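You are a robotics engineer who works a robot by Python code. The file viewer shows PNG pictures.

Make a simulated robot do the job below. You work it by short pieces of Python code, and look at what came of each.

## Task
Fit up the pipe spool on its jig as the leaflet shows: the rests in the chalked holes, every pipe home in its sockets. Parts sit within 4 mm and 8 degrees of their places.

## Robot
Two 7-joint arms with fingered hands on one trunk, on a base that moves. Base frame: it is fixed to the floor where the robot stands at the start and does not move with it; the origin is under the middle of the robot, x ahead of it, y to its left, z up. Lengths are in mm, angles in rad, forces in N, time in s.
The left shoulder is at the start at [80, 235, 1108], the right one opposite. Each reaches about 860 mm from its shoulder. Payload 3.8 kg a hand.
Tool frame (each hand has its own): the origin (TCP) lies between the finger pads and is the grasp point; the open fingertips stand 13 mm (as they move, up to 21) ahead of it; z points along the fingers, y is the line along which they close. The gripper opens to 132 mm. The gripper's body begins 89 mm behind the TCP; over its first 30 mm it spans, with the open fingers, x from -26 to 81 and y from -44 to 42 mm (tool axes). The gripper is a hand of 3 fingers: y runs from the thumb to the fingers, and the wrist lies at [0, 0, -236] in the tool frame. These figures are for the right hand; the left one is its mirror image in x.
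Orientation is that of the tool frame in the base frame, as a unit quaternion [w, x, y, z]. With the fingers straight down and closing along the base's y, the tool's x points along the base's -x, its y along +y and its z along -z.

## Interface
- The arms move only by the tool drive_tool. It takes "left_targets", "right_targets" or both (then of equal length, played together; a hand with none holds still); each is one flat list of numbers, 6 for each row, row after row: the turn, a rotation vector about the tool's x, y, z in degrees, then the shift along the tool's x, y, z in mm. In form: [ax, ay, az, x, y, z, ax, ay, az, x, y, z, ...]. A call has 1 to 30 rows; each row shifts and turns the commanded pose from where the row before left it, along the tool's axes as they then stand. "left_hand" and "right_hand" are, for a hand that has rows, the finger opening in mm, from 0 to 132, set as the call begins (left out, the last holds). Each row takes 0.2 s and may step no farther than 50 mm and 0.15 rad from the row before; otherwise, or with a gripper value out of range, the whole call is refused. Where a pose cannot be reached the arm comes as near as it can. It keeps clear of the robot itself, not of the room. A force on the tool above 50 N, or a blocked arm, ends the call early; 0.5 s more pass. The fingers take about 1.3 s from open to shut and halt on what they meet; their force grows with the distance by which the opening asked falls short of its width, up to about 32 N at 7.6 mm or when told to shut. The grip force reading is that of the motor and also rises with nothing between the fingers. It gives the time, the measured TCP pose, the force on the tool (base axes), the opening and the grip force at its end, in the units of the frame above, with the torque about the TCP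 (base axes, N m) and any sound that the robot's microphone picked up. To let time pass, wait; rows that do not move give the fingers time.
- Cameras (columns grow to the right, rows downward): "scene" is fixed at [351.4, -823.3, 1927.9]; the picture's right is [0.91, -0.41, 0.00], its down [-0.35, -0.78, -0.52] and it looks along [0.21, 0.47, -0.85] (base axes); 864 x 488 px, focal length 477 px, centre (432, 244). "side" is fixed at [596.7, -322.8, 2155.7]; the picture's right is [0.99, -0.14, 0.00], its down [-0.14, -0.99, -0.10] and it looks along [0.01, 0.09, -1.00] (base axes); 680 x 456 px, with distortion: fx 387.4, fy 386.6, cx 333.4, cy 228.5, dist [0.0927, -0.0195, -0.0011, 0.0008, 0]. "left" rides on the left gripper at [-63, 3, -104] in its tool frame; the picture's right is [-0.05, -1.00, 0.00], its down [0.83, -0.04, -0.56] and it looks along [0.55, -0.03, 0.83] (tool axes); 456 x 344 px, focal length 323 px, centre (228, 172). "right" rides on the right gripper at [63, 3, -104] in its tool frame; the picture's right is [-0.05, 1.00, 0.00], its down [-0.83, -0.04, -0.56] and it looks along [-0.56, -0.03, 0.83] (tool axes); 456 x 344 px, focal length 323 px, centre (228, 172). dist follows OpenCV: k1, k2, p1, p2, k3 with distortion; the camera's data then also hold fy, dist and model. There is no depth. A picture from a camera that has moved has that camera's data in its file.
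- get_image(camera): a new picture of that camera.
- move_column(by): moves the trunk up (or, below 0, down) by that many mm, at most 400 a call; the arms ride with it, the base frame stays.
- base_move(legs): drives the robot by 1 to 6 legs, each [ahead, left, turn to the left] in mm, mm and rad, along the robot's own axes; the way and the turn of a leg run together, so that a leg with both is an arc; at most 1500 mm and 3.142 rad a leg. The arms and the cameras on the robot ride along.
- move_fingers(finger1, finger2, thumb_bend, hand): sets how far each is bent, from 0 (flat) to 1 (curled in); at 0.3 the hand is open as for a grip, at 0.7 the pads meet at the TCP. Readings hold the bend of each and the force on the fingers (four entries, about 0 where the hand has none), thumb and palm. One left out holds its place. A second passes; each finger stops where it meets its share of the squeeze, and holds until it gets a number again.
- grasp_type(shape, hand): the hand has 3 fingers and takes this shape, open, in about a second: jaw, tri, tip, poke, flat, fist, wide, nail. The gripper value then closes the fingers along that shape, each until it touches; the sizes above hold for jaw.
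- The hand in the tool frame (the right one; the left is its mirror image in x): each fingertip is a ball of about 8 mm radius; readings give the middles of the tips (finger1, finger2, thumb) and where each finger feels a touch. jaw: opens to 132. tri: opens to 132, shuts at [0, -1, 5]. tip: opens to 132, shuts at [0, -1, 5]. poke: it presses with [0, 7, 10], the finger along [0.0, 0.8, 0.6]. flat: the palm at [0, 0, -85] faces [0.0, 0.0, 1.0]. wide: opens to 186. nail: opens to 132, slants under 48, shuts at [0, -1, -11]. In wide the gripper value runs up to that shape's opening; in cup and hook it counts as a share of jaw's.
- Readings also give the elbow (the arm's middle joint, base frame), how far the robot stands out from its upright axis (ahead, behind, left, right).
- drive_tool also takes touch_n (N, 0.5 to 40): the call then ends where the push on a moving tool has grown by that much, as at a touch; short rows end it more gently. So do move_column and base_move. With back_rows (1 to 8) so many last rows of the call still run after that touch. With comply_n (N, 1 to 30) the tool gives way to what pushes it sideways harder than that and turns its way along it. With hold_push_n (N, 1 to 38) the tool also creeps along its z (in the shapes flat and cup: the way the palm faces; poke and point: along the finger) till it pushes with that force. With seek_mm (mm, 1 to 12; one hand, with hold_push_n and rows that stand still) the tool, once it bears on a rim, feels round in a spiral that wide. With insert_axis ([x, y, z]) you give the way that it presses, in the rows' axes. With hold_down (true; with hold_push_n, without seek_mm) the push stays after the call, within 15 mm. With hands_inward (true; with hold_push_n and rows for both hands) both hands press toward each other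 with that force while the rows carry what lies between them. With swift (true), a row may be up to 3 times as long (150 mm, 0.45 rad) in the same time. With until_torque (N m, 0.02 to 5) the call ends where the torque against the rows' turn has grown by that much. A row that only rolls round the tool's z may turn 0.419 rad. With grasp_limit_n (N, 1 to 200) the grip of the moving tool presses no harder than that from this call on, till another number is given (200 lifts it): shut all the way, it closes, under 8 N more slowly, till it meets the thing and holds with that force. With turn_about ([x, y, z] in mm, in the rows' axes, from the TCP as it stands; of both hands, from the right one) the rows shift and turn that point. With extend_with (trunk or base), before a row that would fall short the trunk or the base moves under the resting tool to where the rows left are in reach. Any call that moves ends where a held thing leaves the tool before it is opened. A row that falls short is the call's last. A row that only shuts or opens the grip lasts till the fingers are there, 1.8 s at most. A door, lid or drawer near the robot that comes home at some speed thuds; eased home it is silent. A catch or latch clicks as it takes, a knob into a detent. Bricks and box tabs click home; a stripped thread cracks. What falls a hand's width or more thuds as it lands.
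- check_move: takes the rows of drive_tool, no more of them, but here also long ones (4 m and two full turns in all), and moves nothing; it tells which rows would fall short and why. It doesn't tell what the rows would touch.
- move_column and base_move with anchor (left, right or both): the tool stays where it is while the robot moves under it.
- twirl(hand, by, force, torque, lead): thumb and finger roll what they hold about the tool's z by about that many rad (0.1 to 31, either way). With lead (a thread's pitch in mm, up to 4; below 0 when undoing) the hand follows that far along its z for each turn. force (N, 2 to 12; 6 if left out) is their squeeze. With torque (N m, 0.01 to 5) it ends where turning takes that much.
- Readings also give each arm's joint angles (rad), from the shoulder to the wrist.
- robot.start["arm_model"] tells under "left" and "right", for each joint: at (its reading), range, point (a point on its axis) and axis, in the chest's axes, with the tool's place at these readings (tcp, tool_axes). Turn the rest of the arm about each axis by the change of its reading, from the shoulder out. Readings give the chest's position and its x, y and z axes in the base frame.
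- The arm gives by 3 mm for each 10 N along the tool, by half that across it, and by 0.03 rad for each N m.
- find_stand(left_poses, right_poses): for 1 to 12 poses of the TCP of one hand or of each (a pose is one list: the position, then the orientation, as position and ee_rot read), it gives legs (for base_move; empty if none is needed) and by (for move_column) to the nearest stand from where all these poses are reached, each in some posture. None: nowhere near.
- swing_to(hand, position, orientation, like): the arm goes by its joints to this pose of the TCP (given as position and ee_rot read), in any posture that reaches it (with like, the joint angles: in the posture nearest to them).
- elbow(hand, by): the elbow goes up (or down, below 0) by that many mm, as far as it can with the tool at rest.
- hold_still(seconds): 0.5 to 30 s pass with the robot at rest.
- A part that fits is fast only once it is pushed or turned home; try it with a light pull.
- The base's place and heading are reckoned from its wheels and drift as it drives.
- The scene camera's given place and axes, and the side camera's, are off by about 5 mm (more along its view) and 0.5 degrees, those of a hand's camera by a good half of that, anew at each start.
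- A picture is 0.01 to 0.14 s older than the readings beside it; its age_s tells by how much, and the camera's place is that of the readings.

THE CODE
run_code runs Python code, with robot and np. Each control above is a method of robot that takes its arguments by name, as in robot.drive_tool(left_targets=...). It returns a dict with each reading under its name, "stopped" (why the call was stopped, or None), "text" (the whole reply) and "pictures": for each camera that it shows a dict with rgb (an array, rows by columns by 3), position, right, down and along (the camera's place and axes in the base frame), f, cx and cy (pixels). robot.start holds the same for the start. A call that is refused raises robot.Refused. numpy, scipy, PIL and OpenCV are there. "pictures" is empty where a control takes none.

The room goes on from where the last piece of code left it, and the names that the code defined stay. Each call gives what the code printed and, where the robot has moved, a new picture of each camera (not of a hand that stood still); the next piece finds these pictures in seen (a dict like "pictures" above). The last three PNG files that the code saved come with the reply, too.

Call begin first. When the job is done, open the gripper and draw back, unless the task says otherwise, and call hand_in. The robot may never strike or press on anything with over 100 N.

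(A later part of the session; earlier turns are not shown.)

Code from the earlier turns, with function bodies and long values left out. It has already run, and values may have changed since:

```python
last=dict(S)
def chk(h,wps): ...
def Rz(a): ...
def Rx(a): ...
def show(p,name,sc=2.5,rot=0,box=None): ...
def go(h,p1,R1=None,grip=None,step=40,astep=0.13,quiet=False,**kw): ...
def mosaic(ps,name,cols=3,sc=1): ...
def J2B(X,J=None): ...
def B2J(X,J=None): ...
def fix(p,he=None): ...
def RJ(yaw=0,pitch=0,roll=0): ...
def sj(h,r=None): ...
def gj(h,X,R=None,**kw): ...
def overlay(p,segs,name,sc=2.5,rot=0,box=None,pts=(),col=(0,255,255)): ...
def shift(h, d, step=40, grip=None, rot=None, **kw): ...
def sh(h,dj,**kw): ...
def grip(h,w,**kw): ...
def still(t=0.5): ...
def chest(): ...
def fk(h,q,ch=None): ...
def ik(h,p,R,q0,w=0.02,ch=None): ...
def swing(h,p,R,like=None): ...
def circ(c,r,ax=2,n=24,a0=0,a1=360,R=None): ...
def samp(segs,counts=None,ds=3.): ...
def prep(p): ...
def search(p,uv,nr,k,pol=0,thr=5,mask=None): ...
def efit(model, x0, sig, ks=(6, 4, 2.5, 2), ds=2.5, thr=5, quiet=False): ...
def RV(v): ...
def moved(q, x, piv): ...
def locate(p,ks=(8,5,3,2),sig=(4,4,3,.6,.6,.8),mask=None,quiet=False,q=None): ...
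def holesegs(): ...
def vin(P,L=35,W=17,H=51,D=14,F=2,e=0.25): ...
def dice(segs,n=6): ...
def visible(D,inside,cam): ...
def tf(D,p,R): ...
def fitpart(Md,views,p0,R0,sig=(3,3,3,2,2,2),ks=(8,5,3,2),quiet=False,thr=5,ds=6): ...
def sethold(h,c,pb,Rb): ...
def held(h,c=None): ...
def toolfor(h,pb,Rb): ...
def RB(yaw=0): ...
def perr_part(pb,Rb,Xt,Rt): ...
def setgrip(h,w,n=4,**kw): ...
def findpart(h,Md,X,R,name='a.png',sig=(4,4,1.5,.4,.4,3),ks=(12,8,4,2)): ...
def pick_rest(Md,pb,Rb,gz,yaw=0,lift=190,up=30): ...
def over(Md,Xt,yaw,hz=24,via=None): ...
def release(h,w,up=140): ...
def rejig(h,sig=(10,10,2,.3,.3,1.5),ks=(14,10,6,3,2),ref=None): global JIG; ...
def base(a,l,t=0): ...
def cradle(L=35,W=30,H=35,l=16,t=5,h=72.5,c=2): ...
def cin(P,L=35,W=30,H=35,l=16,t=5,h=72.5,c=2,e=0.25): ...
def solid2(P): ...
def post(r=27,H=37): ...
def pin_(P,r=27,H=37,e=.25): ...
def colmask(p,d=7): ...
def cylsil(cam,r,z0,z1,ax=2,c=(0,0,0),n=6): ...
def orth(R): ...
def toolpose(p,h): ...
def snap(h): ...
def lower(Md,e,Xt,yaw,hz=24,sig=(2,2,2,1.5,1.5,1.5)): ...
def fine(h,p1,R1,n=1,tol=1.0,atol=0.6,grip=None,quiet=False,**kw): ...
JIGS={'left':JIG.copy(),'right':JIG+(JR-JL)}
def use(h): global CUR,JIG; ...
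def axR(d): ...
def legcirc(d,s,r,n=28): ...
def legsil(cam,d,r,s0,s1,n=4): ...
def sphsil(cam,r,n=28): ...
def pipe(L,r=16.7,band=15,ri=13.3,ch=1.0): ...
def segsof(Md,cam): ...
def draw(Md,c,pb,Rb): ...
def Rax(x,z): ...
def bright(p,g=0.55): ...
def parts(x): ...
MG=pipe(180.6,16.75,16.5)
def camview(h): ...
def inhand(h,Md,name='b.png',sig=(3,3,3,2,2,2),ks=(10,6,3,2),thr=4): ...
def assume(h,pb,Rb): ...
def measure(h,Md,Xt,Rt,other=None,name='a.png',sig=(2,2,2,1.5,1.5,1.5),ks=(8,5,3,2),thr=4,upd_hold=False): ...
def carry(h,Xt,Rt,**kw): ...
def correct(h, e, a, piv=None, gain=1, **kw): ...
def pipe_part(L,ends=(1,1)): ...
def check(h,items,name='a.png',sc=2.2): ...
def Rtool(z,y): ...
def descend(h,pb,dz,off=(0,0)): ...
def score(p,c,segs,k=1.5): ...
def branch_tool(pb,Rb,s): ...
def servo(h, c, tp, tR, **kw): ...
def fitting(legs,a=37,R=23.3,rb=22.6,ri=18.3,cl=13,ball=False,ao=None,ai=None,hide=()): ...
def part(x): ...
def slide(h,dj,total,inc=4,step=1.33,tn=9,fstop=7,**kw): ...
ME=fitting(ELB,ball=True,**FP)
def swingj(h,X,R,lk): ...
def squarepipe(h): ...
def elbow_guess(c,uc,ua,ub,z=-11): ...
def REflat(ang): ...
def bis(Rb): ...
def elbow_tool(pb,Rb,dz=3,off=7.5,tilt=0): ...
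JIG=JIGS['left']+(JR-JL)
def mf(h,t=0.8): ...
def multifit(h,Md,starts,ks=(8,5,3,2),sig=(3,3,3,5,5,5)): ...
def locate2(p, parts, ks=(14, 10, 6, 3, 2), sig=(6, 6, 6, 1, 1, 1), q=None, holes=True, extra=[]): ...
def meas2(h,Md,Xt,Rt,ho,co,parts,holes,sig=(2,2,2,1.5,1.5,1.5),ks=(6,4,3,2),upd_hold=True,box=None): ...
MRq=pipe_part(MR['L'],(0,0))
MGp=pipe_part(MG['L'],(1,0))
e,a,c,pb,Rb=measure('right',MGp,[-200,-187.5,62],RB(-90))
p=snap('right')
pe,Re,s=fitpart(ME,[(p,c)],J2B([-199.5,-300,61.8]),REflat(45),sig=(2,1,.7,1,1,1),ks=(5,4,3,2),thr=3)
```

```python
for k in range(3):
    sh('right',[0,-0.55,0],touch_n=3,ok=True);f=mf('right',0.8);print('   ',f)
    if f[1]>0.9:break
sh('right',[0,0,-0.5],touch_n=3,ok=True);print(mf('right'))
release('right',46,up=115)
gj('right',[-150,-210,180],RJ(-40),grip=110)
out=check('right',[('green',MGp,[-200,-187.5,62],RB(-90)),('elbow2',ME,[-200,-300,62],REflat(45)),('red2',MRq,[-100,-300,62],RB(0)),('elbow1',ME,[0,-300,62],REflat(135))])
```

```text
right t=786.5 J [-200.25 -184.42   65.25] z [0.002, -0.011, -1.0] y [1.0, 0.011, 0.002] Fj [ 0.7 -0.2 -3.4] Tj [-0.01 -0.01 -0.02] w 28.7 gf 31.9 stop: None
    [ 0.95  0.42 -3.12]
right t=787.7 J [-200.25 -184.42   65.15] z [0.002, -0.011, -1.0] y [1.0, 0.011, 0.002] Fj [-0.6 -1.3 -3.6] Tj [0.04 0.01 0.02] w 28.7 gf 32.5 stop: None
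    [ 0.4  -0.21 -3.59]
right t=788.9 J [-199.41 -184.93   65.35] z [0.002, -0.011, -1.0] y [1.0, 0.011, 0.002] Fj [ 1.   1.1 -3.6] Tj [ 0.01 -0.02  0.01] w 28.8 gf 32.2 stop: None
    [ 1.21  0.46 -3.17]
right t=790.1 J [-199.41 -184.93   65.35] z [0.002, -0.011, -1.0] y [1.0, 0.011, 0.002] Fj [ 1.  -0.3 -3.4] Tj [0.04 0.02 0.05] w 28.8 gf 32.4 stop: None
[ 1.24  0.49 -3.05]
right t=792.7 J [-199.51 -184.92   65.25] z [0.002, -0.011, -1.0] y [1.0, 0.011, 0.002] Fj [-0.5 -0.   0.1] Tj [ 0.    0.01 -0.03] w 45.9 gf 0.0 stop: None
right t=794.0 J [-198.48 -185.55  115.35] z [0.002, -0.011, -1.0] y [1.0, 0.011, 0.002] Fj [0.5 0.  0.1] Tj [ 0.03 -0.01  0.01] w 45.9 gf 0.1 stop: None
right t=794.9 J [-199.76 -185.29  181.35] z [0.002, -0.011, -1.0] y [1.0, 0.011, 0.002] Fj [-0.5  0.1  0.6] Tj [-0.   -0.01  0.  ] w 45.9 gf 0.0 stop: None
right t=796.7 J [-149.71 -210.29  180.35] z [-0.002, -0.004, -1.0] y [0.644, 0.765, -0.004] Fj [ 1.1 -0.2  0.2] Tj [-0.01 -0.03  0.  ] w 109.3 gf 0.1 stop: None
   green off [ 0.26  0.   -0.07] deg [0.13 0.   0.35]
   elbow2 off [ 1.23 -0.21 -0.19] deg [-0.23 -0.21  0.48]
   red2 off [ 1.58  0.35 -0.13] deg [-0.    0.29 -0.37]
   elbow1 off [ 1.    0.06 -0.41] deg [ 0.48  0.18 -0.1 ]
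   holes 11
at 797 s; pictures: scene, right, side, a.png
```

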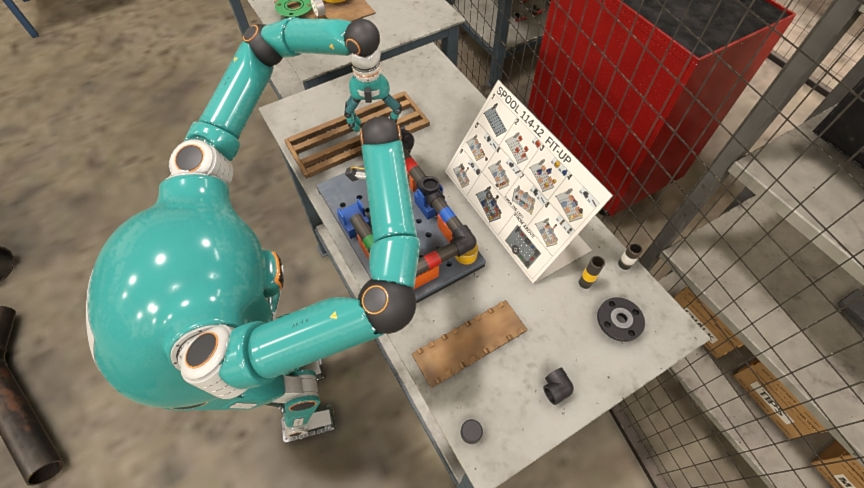

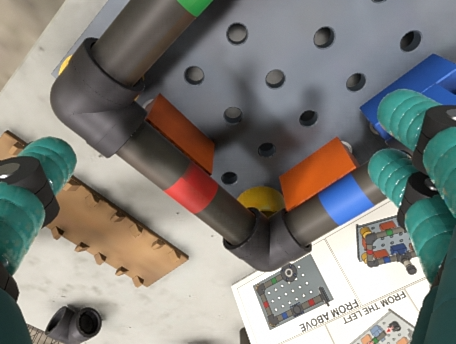

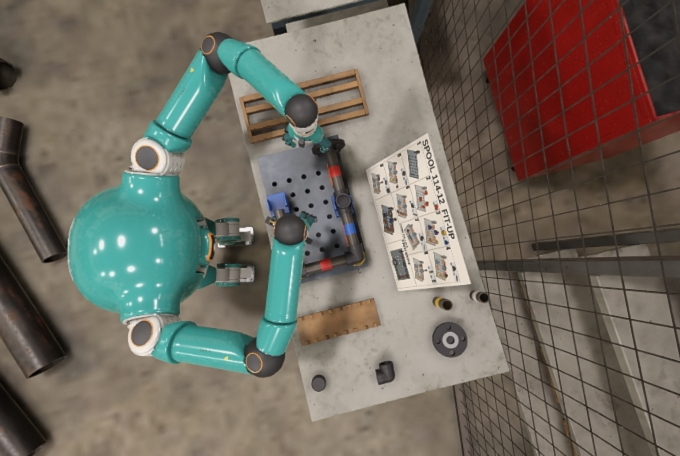

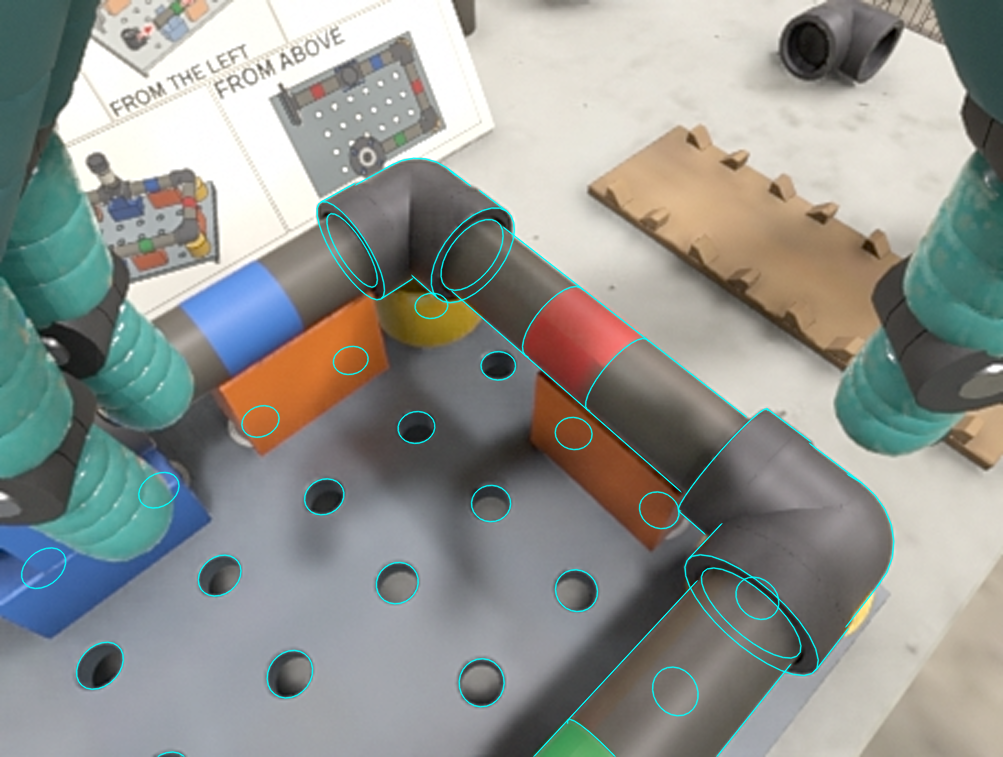

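```python
gj('right',[-130,-450,180],RJ(-90),grip=71);gj('right',[-120,-620,140],RJ(-138));print(last['right_joint angles'])
base(110,0);sj('right')
gj('right',[-6,-678,100],RJ(-138));print(last['right_joint angles'])
pb,Rb=findpart('right',ME,[-1,-684,-10.5],REflat(132),sig=(8,8,1.5,.4,.4,8),ks=(16,10,5,2));print(bis(Rb))
```

```text
right t=799.1 J [-130.   -448.16  178.65] z [0.002, 0.004, -1.0] y [1.0, 0.001, 0.002] Fj [-0.3  0.2 -1. ] Tj [-0.05  0.01  0.  ] w 69.2 gf 0.1 stop: None
right t=801.0 J [-120.76 -622.41  139.75] z [-0.004, -0.001, -1.0] y [0.67, -0.743, -0.002] Fj [0.5 0.2 0.5] Tj [-0.01  0.01  0.  ] w 70.0 gf 0.0 stop: None
[2.075, 1.368, -1.377, 1.237, 1.794, -1.775, 0.963]
[]
base [174.9, -208.2, -0.097] None
right t=802.8 J [ -12.03 -646.49  139.75] z [-0.004, -0.001, -1.0] y [0.672, -0.741, -0.002] Fj [-0.4 -0.7  0.2] Tj [-0.01 -0.04  0.  ] w 70.0 gf 0.0 stop: None
right t=803.6 J [  -4.78 -677.55  100.35] z [-0.004, 0.001, -1.0] y [0.672, -0.741, -0.003] Fj [-0.1  0.2  0.6] Tj [-0.02  0.   -0.01] w 70.0 gf 0.0 stop: None
[1.988, 1.365, -1.382, 1.164, 1.768, -1.702, 0.867]
  fit n=79 med|e|=0.66 inl=0.68 [ 0.12 -0.02  0.51 -0.13 -0.02  0.04]
  found [   2.55 -681.03   -8.05] [-70.27 -68.27  69.26]
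134.16271369119445
at 804 s; pictures: scene, right, left, side, a.png
```

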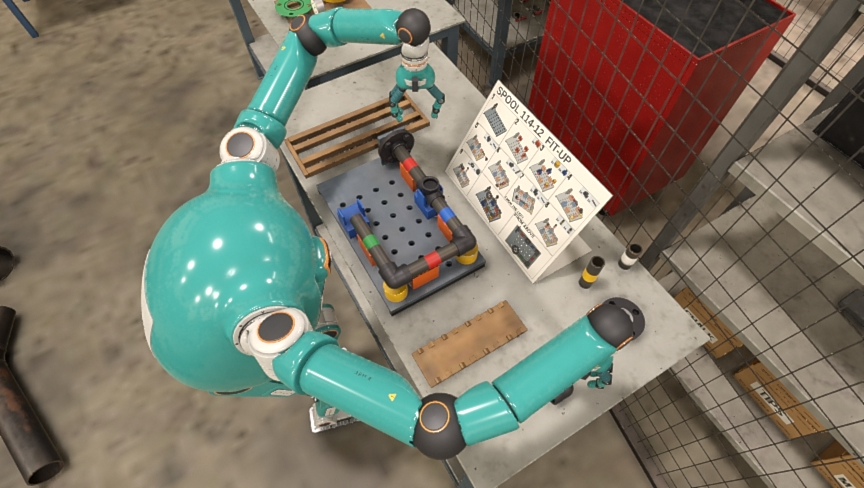

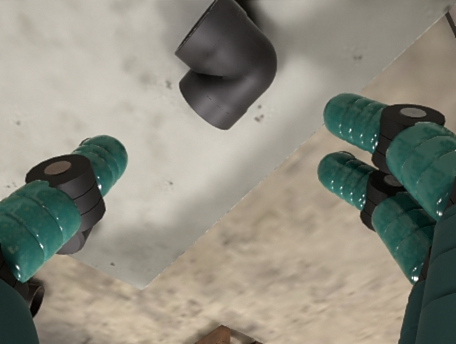

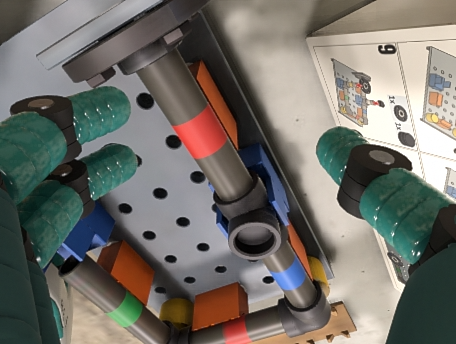

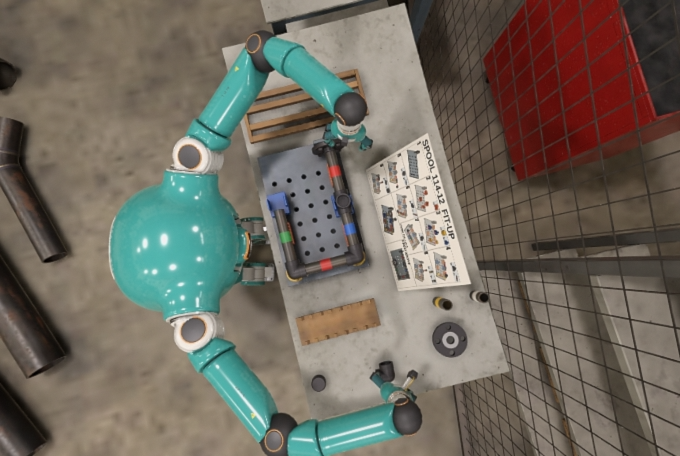

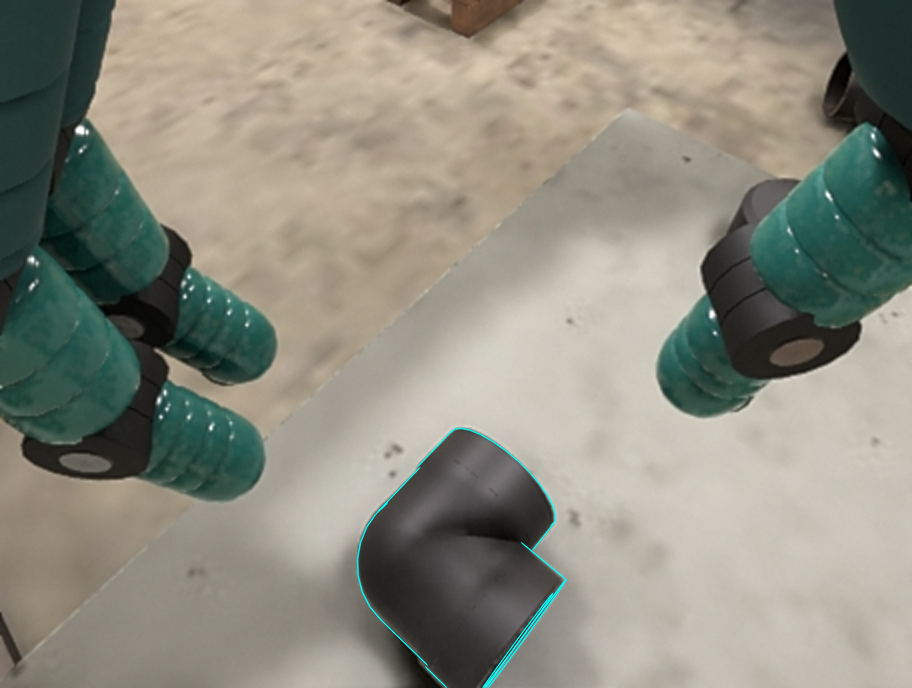

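```python
tp,tR=elbow_tool(pb,Rb);X=B2J(tp)
gj('right',[X[0],X[1],42],tR,step=20,touch_n=5)
pb,Rb=findpart('right',ME,B2J(pb)*[1,1,0]+[0,0,-10],Rb);print(bis(Rb))
tp,tR=elbow_tool(pb,Rb,dz=2.5)
descend('right',tp,0);grip('right',0);assume('right',pb,Rb)
sh('right',[0,0,30],step=10);sh('right',[-40,30,110])
p,c,res=multifit('right',ME,[([0,0,0],[0,0,0]),([-2,0,2],[4,0,0]),([-2,0,2],[-4,0,0])],ks=(8,5,3,2))
mosaic([overlay(bright(c,.6),r[2][0],None,2,box=(100,0,340,270)) for r in res],'b.png',cols=3);print(last['right_fingertips'],last['right_finger forces'])
```

```text
right t=806.2 J [  -4.18 -675.21   42.15] z [0.006, 0.0, -1.0] y [0.696, -0.718, 0.004] Fj [-0.1 -0.2 -0.2] Tj [-0.01 -0.04 -0.01] w 70.0 gf 0.1 stop: None
  fit n=74 med|e|=0.65 inl=0.70 [ 0.19  0.02  0.33 -0.09 -0.03  0.14]
  found [   2.51 -682.62   -7.64] [-70.97 -67.95  70.41]
134.53529527102293
right t=806.7 J [  -0.64 -676.67   41.75] z [0.006, 0.0, -1.0] y [0.696, -0.718, 0.004] Fj [ 0.3  0.1 -0.7] Tj [ 0.    0.02 -0.05] w 70.0 gf 0.0 stop: None
right t=809.0 J [  -3.01 -677.88   -7.45] z [0.006, 0.0, -1.0] y [0.696, -0.718, 0.004] Fj [-0.2  0.3 -0.4] Tj [-0.   -0.01  0.02] w 70.0 gf 0.0 stop: None
right t=810.5 J [  -3.14 -678.16   -7.45] z [0.006, 0.0, -1.0] y [0.696, -0.718, 0.004] Fj [-0.8 -1.2 -0.6] Tj [-0.04  0.01 -0.04] w 48.9 gf 32.3 stop: None
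   tips [[12.7, 29.6, 5.0], [-11.7, 31.0, 4.6], [-0.1, -34.4, 4.0]] [9.5, 9.5, 0.0, 0.0, 18.6, 0.1]
right t=811.6 J [  -0.79 -678.66   24.05] z [0.006, 0.0, -1.0] y [0.696, -0.718, 0.004] Fj [ 0.7 -0.4 -3.8] Tj [-0.   -0.03  0.01] w 47.9 gf 32.7 stop: None
right t=812.8 J [ -40.72 -647.79  135.45] z [0.007, -0.002, -1.0] y [0.696, -0.718, 0.006] Fj [ 0.6  0.7 -3.7] Tj [ 0.03 -0.02  0.02] w 47.8 gf 32.4 stop: None
  fit n=53 med|e|=0.46 inl=0.72 [-0.11  0.    0.07 -0.57  0.29 -0.34]
     [1.42 5.84 0.82] [0.06 1.   0.04]
  fit n=72 med|e|=0.34 inl=0.85 [ 0.   -0.12 -0.24 -0.46  0.13  0.03]
     [-0.79  6.25  3.4 ] [ 0.    1.   -0.01]
  fit n=73 med|e|=0.36 inl=0.82 [-0.08 -0.01 -0.21 -0.16  0.32 -0.08]
     [-0.82  6.23  3.45] [ 0.    1.   -0.01]
[[12.7, 29.6, 5.0], [-11.7, 31.0, 4.6], [0.3, -34.0, 2.8]] [14.8, 14.8, 0.0, 0.0, 33.0, 0.0]
at 813 s; pictures: scene, right, side, a.png, b.png
```

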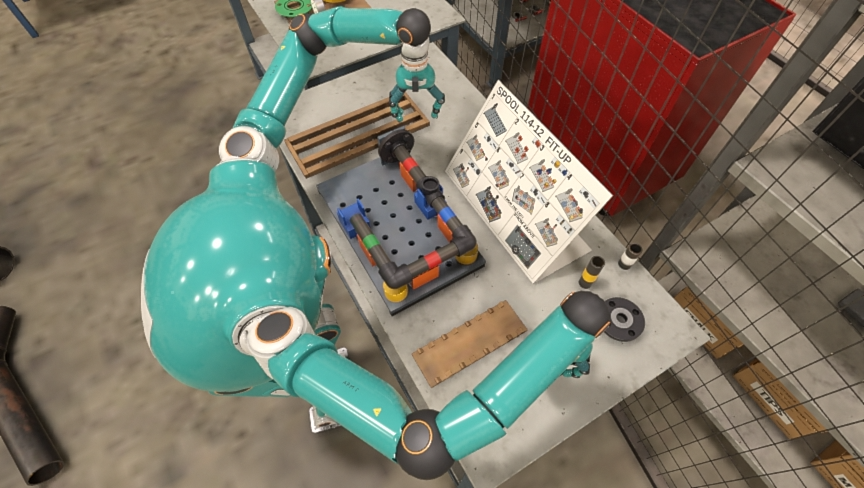

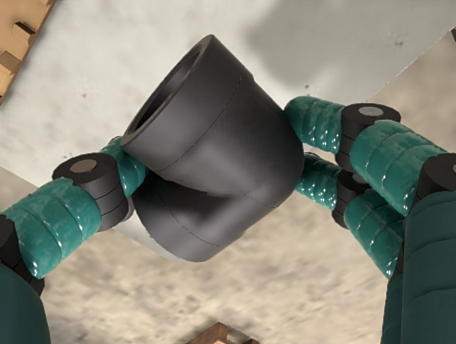

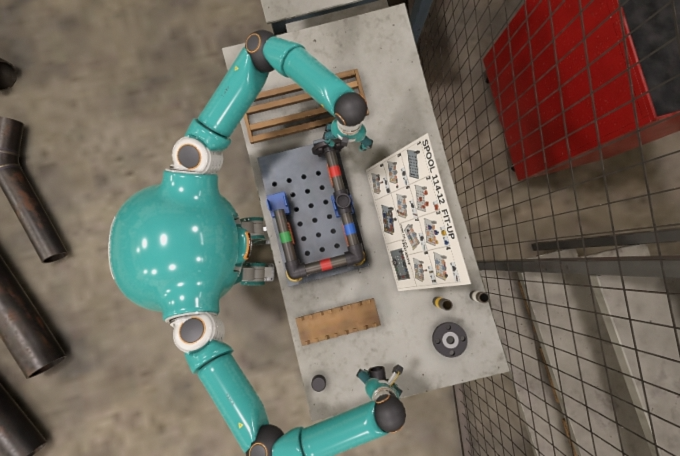

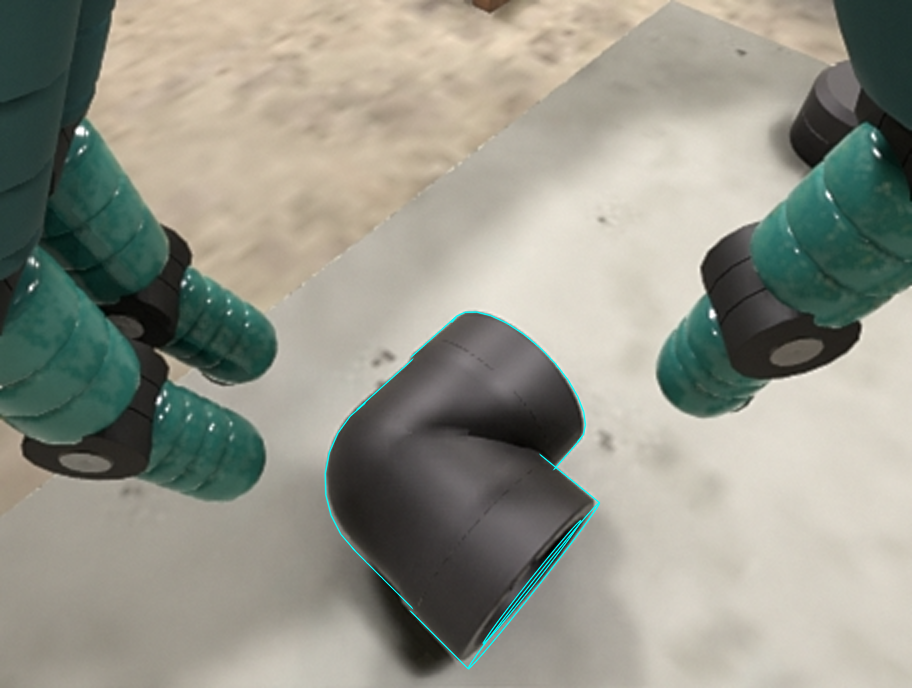

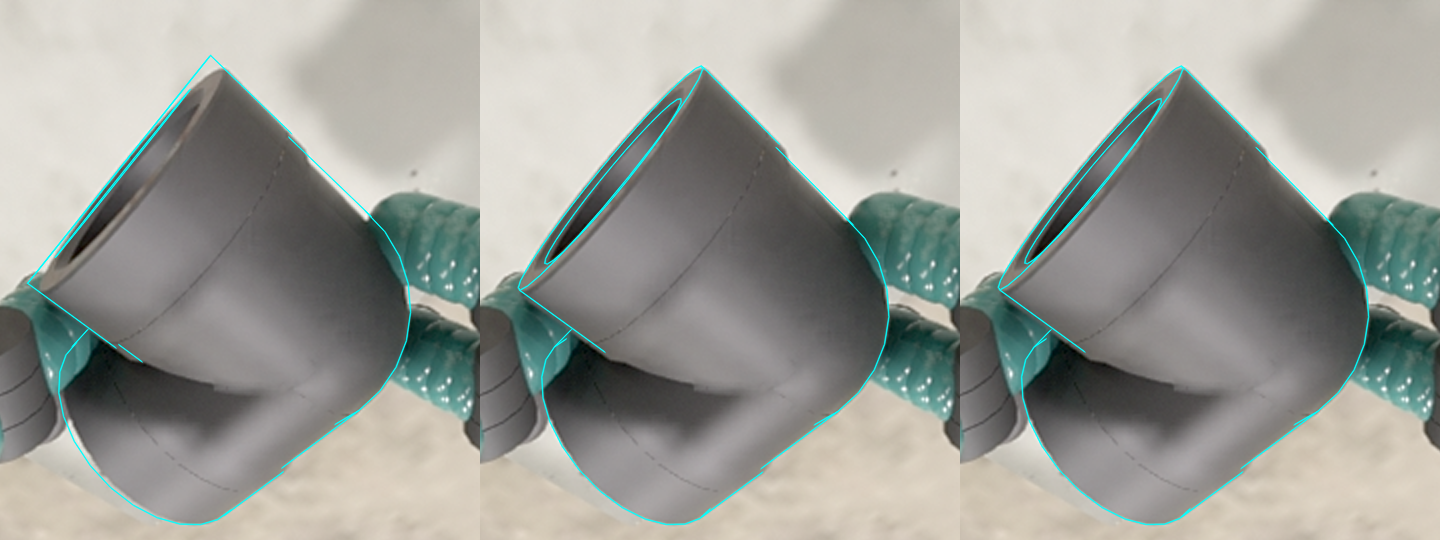

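```python
sethold('right',c,res[2][0],res[2][1])
gj('right',[-40,-560,180])
base(-110,0);sj('right');sj('left')
REh=Rax([0,0,1],[-1,0,0]);XH=[-95,-200,150]
tp,tR=toolfor('right',J2B(XH),REh)
chk('right',[(J2B([-100,-380,190]),tR),(tp,tR)])
print(ik('right',tp,tR,np.array(last['right_joint angles'])))
```

```text
in hand [-0.82  6.23  3.45] [[0.729, -0.011, -0.685], [-0.685, -0.009, -0.729], [0.002, 1.0, -0.014]]
right t=814.3 J [ -40.42 -558.82  179.85] z [0.007, -0.002, -1.0] y [0.696, -0.718, 0.006] Fj [ 0.   0.3 -5.5] Tj [-0.01 -0.04 -0.03] w 47.6 gf 32.1 stop: None
[]
base [59.4, -198.9, -0.097] None
right t=815.3 J [-154.95 -532.79  180.85] z [0.011, -0.003, -1.0] y [0.697, -0.717, 0.01] Fj [-1.4 -0.  -4. ] Tj [-0.02 -0.09 -0.01] w 47.6 gf 31.9 stop: None
left t=815.3 J [-64.22  41.55 194.05] z [0.003, -0.007, -1.0] y [-0.857, 0.516, -0.007] Fj [-1.6 -0.3  0.2] Tj [-0.01 -0.04 -0.01] w 67.7 gf 0.1 stop: None
every row is in reach
right fingertips at the last pose, as now bent (base frame): [[595.0, -217.0, 1035.0], [580.0, -219.0, 1016.0], [542.0, -225.0, 1069.0]]
(array([ 1.32,  0.86, -0.69,  1.56,  2.6 , -0.99,  1.03]), np.float64(0.01009385455474818))
at 815 s; pictures: scene, right, left, side
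```

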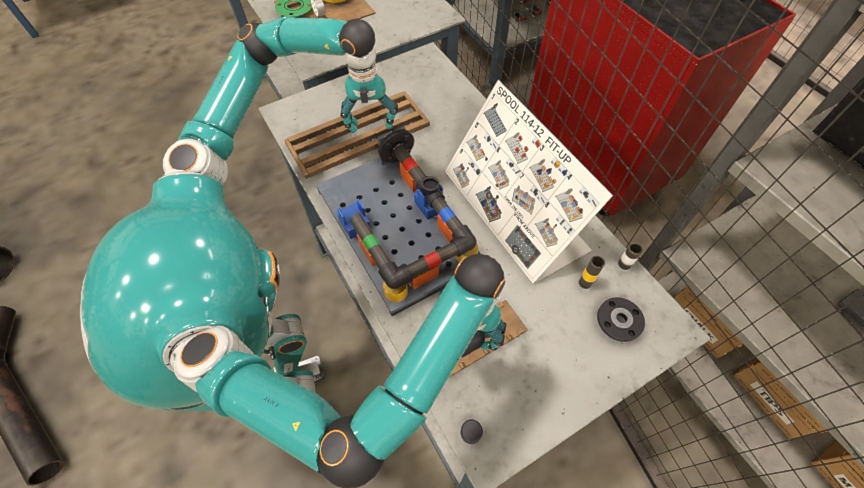

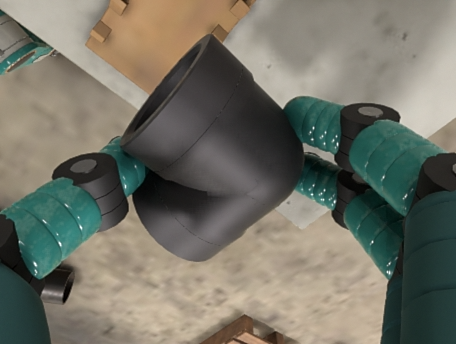

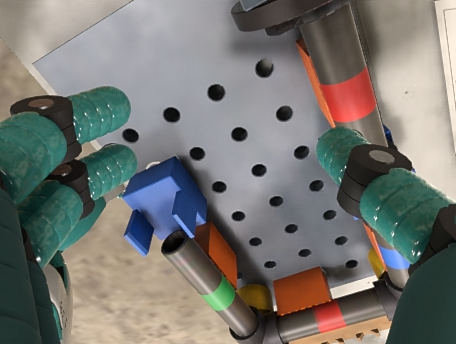

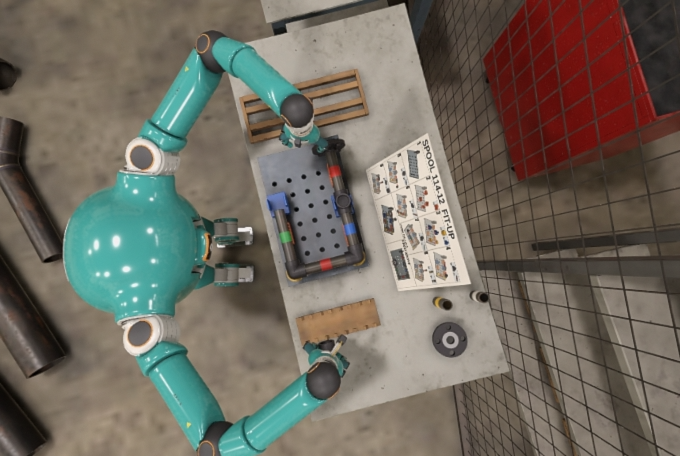

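```python
use('left');J0=JIG.copy();rejig('left');rejig('left',ks=(6,3,2));dJ=JIG-J0;JIGS['right']=JIGS['right']+dJ
use('right')
tp,tR=toolfor('right',J2B(XH),REh)
q,e_=ik('right',tp,tR,np.array(last['right_joint angles']));print([B2J(x) for x in fk('right',q)[2]])
gj('right',[-100,-380,195],tR);print(B2J(last['right_elbow']),last['right_joint angles'])
gj('right',[-95,-230,180],tR);go('right',tp,tR,quiet=True,step=15,touch_n=8);sj('right');print(B2J(last['right_elbow']),last['right_joint angles'])
p,c,res=multifit('right',ME,[([0,0,0],[0,0,0]),([0,0,0],[4,0,0]),([0,0,0],[-4,0,0])],ks=(8,5,3,2))
mosaic([overlay(bright(c,.6),r[2][0],None,2,box=(100,0,340,270)) for r in res],'b.png',cols=3);print(last['right_fingertips'],last['right_finger forces'])
```

```text
fit n=320 med|e|=0.25 inl=1.00 [-0.   -1.75 -0.14  0.1   0.1  -0.05]
JIG [638.56 -12.34 895.7    6.12] -> [638.59 -10.54 895.7    6.17] holes 20
  fit n=319 med|e|=0.25 inl=0.99 [ 0.16 -0.64  0.23  0.08  0.09 -0.2 ]
JIG [638.59 -10.54 895.7    6.17] -> [638.55  -9.66 895.7    6.37] holes 20
[array([-584.68, -295.28,  202.97]), array([-575.78, -363.46,  208.51]), array([-518.71, -432.96,  172.83]), array([-361.67, -579.07,   96.61]), array([-267.25, -549.  ,  107.61]), array([-103.43, -439.73,  154.29]), array([-102.42, -384.76,  154.47])]
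right t=819.4 J [ -99.92 -380.48  194.95] z [0.02, 1.0, 0.003] y [0.727, -0.012, -0.687] Fj [-0.9  1.6 -4.5] Tj [ 0.    0.02 -0.02] w 47.0 gf 32.2 stop: None
[-400.22 -625.77  142.65] [1.318, 1.086, -0.581, 1.271, 2.793, -1.426, 0.967]
right t=820.6 J [ -96.32 -230.17  181.35] z [0.012, 1.0, -0.0] y [0.727, -0.009, -0.687] Fj [ 0.2  0.5 -4.4] Tj [ 0.01 -0.01 -0.03] w 47.0 gf 32.4 stop: None
right t=822.4 J [ -97.04 -202.64  153.65] z [0.023, 1.0, 0.006] y [0.73, -0.013, -0.683] Fj [-0.1 -0.2 -4.8] Tj [ 0.04 -0.02 -0.03] w 47.1 gf 31.6 stop: None
[-361.87 -556.47   61.85] [1.23, 0.738, -0.492, 1.564, 2.386, -1.07, 1.169]
  fit n=68 med|e|=0.37 inl=0.88 [-0.03 -0.05  0.04 -0.   -0.31 -0.23]
     [-0.52  6.91  4.37] [ 0.02  1.   -0.02]
  fit n=66 med|e|=0.39 inl=0.83 [-0.13  0.1  -0.02 -0.11 -0.02  0.03]
     [-0.56  6.9   4.45] [ 0.02  1.   -0.02]
  fit n=66 med|e|=0.32 inl=0.91 [ 0.02  0.04  0.03 -0.11  0.08  0.39]
     [-0.45  6.91  4.31] [ 0.02  1.   -0.01]
[[12.7, 29.6, 5.0], [-11.7, 31.0, 4.6], [0.0, -33.4, 3.6]] [16.5, 17.3, 0.0, 0.1, 36.8, 0.1]
at 823 s; pictures: scene, right, left, side, c.png, b.png
```

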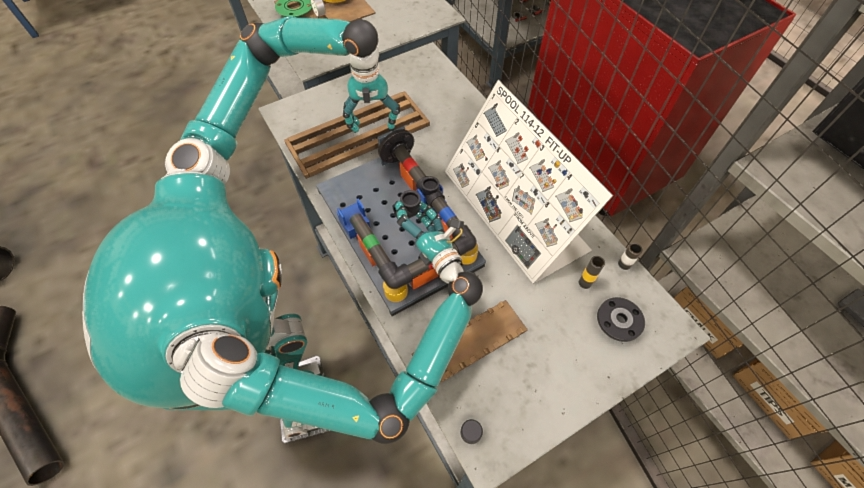

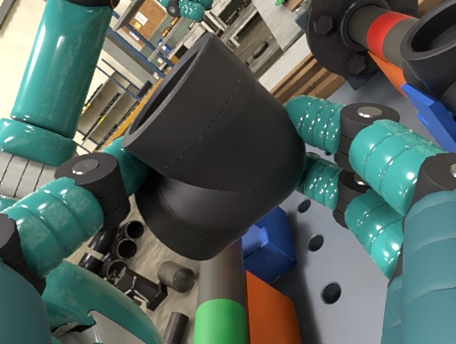

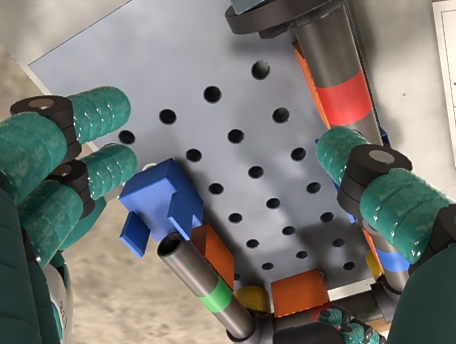

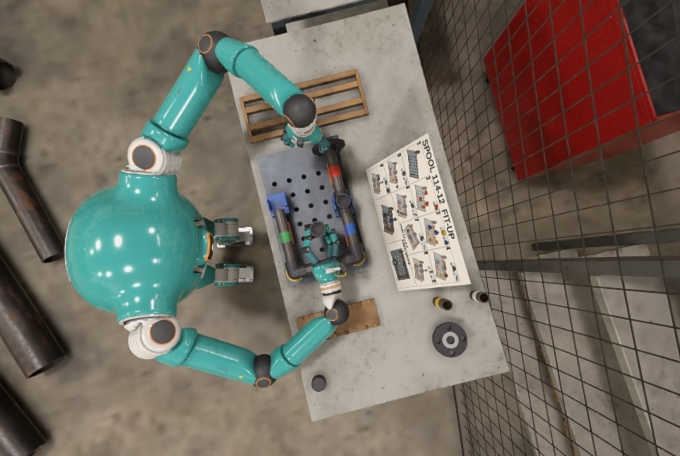

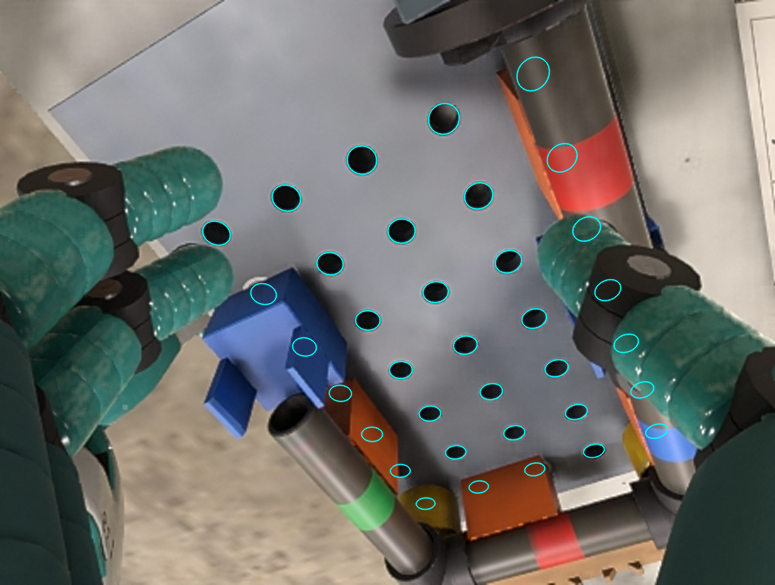

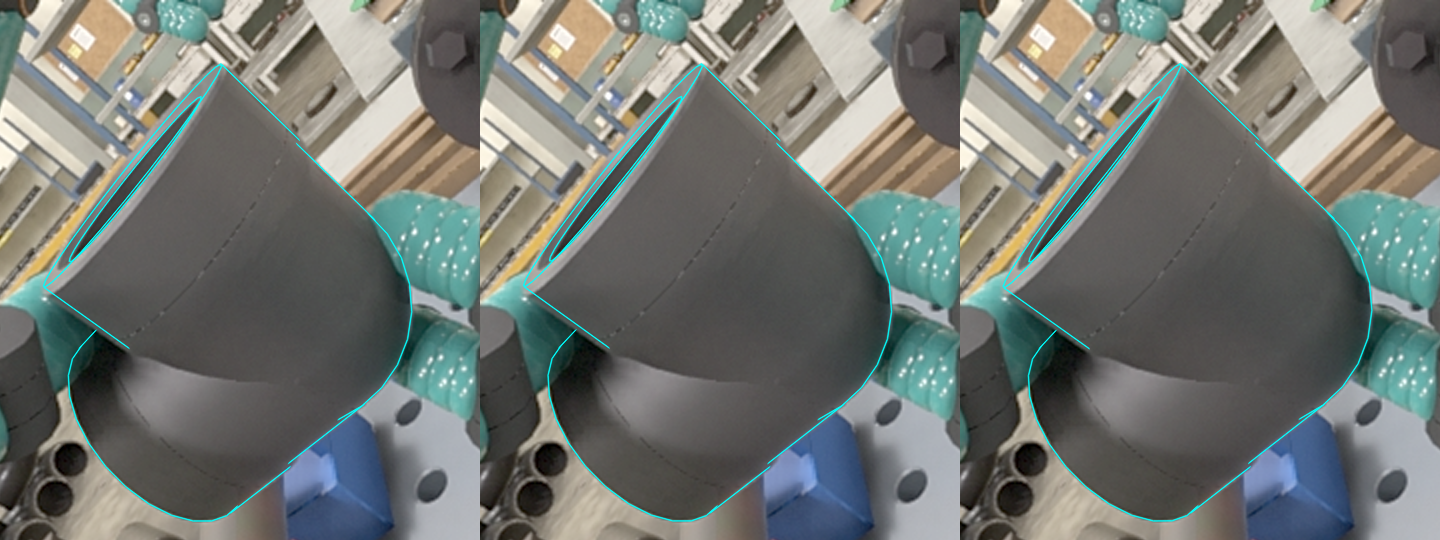

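```python
sethold('right',c,res[2][0],res[2][1])
pe,Re=held('right');Xe=B2J(pe);Rej=Rz(JIG[3]).T@Re;print(Xe,Rej)
use('left')
chk('left',[(J2B([-96,-100,215]),RJ(0)),(J2B([Xe[0],Xe[1],218]),RJ(0))])
gj('left',[-96,-100,215],RJ(0),grip=64);gj('left',[Xe[0],Xe[1],218],RJ(0),step=20,touch_n=6);print(last['left_joint angles'])
still();p=snap('left');c=fix(p);c['tp'],c['tR']=p['tp'],p['tR']
pb,Rb,segs=fitpart(ME,[(p,c)],J2B(Xe),Rz(JIG[3])@Rej,sig=(4,4,3,1,1,1),ks=(14,10,5,2),thr=4)
print(B2J(pb),Rz(JIG[3]).T@Rb);overlay(bright(c,.7),segs[0],'a.png',2.2);
```

```text
in hand [-0.45  6.91  4.31] [[0.711, -0.023, -0.703], [-0.703, 0.001, -0.711], [0.018, 1.0, -0.015]]
[ -92.67 -198.15  148.92] [[-0.03  0.01 -1.  ]
 [ 0.01  1.    0.01]
 [ 1.   -0.01 -0.03]]
every row is in reach
left fingertips at the last pose, as now bent (base frame): [[575.0, -174.0, 1107.0], [551.0, -176.0, 1107.0], [573.0, -261.0, 1108.0]]
left t=825.2 J [-97.13 -99.89 214.2 ] z [0.002, 0.002, -1.0] y [0.005, 1.0, 0.002] Fj [ 0.3  0.5 -0.2] Tj [-0.03 -0.01  0.06] w 64.2 gf 0.1 stop: None
left t=829.6 J [ -91.69 -198.1   216.9 ] z [0.004, 0.002, -1.0] y [-0.007, 1.0, 0.002] Fj [0.1 0.7 0.5] Tj [ 0.03 -0.02  0.01] w 64.2 gf 0.1 stop: None
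[2.363, 0.752, -1.314, 1.314, -1.171, 1.819, -0.213]
  fit n=67 med|e|=0.32 inl=0.87 [-0.34  0.27 -0.29  0.39  0.33 -0.33]
[ -92.26 -198.24  149.02] [[-0.01  0.   -1.  ]
 [-0.01  1.    0.  ]
 [ 1.    0.01 -0.01]]
at 830 s; pictures: scene, left, side, a.png
```

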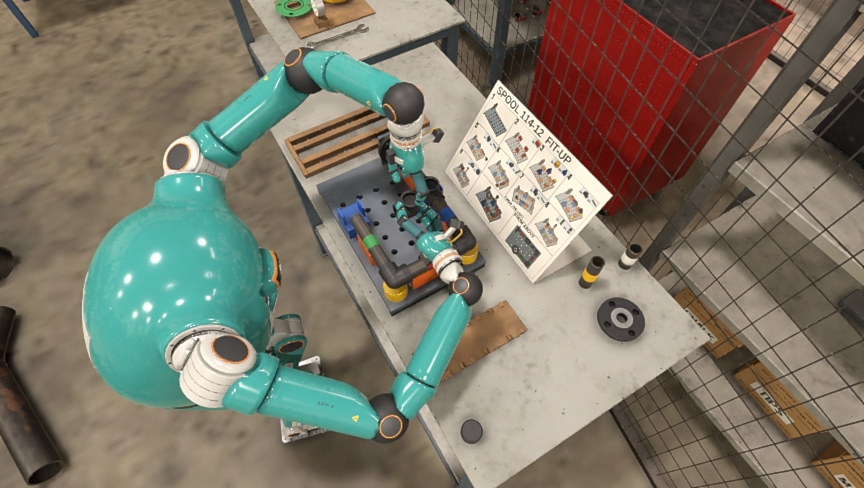

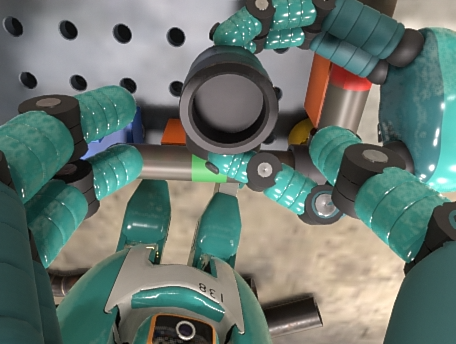

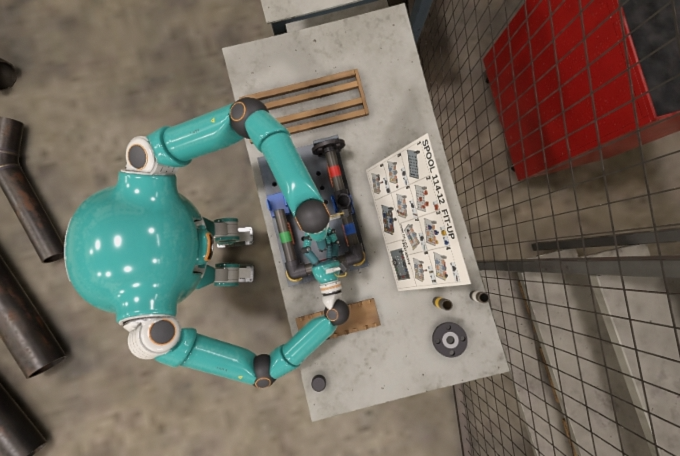

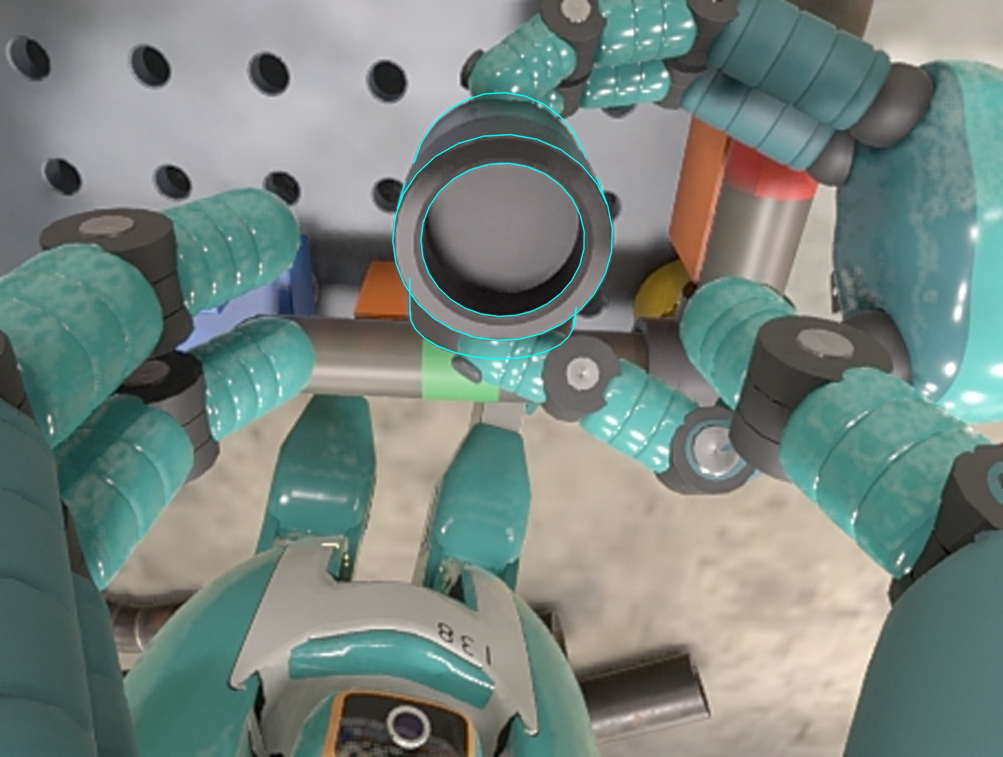

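```python
tp=pb+Rb[:,0]*30-Rb[:,1]*0.7;tR=np.c_[np.cross(Rb[:,1],-Rb[:,0]),Rb[:,1],-Rb[:,0]]
servo('left',c,tp+Rb[:,0]*36,tR)
shift('left',-Rb[:,0]*36,step=6,touch_n=5);sj('left')
still();p=snap('left');c=fix(p);c['tp'],c['tR']=p['tp'],p['tR']
pb,Rb,segs=fitpart(ME,[(p,c)],pb,Rb,sig=(3,3,3,1,1,1),ks=(10,6,3,2),thr=4)
print(c['tR'].T@(pb-c['tp']),c['tR'].T@Rb);overlay(bright(c,.7),segs[0],'a.png',2.2);
po=snap('right');show(po,'b.png',2)
```

```text
left t=830.7 J [ -91.79 -198.99  214.6 ] z [0.009, 0.01, -1.0] y [0.005, 1.0, 0.01] Fj [-0.6 -0.   0.1] Tj [-0.   -0.01 -0.01] w 64.2 gf 0.0 stop: None
left t=832.6 J [ -90.77 -199.81  178.7 ] z [0.009, 0.01, -1.0] y [0.005, 1.0, 0.01] Fj [-0.1  0.4 -0.2] Tj [-0.02  0.    0.01] w 64.2 gf 0.0 stop: None
  fit n=66 med|e|=0.27 inl=0.95 [-0.04  0.   -0.04  0.06  0.25  0.16]
[ 0.1   1.12 30.49] [[-0.01  0.01  1.  ]
 [-0.01  1.   -0.01]
 [-1.   -0.01 -0.01]]
at 833 s; pictures: scene, left, side, a.png, b.png
```

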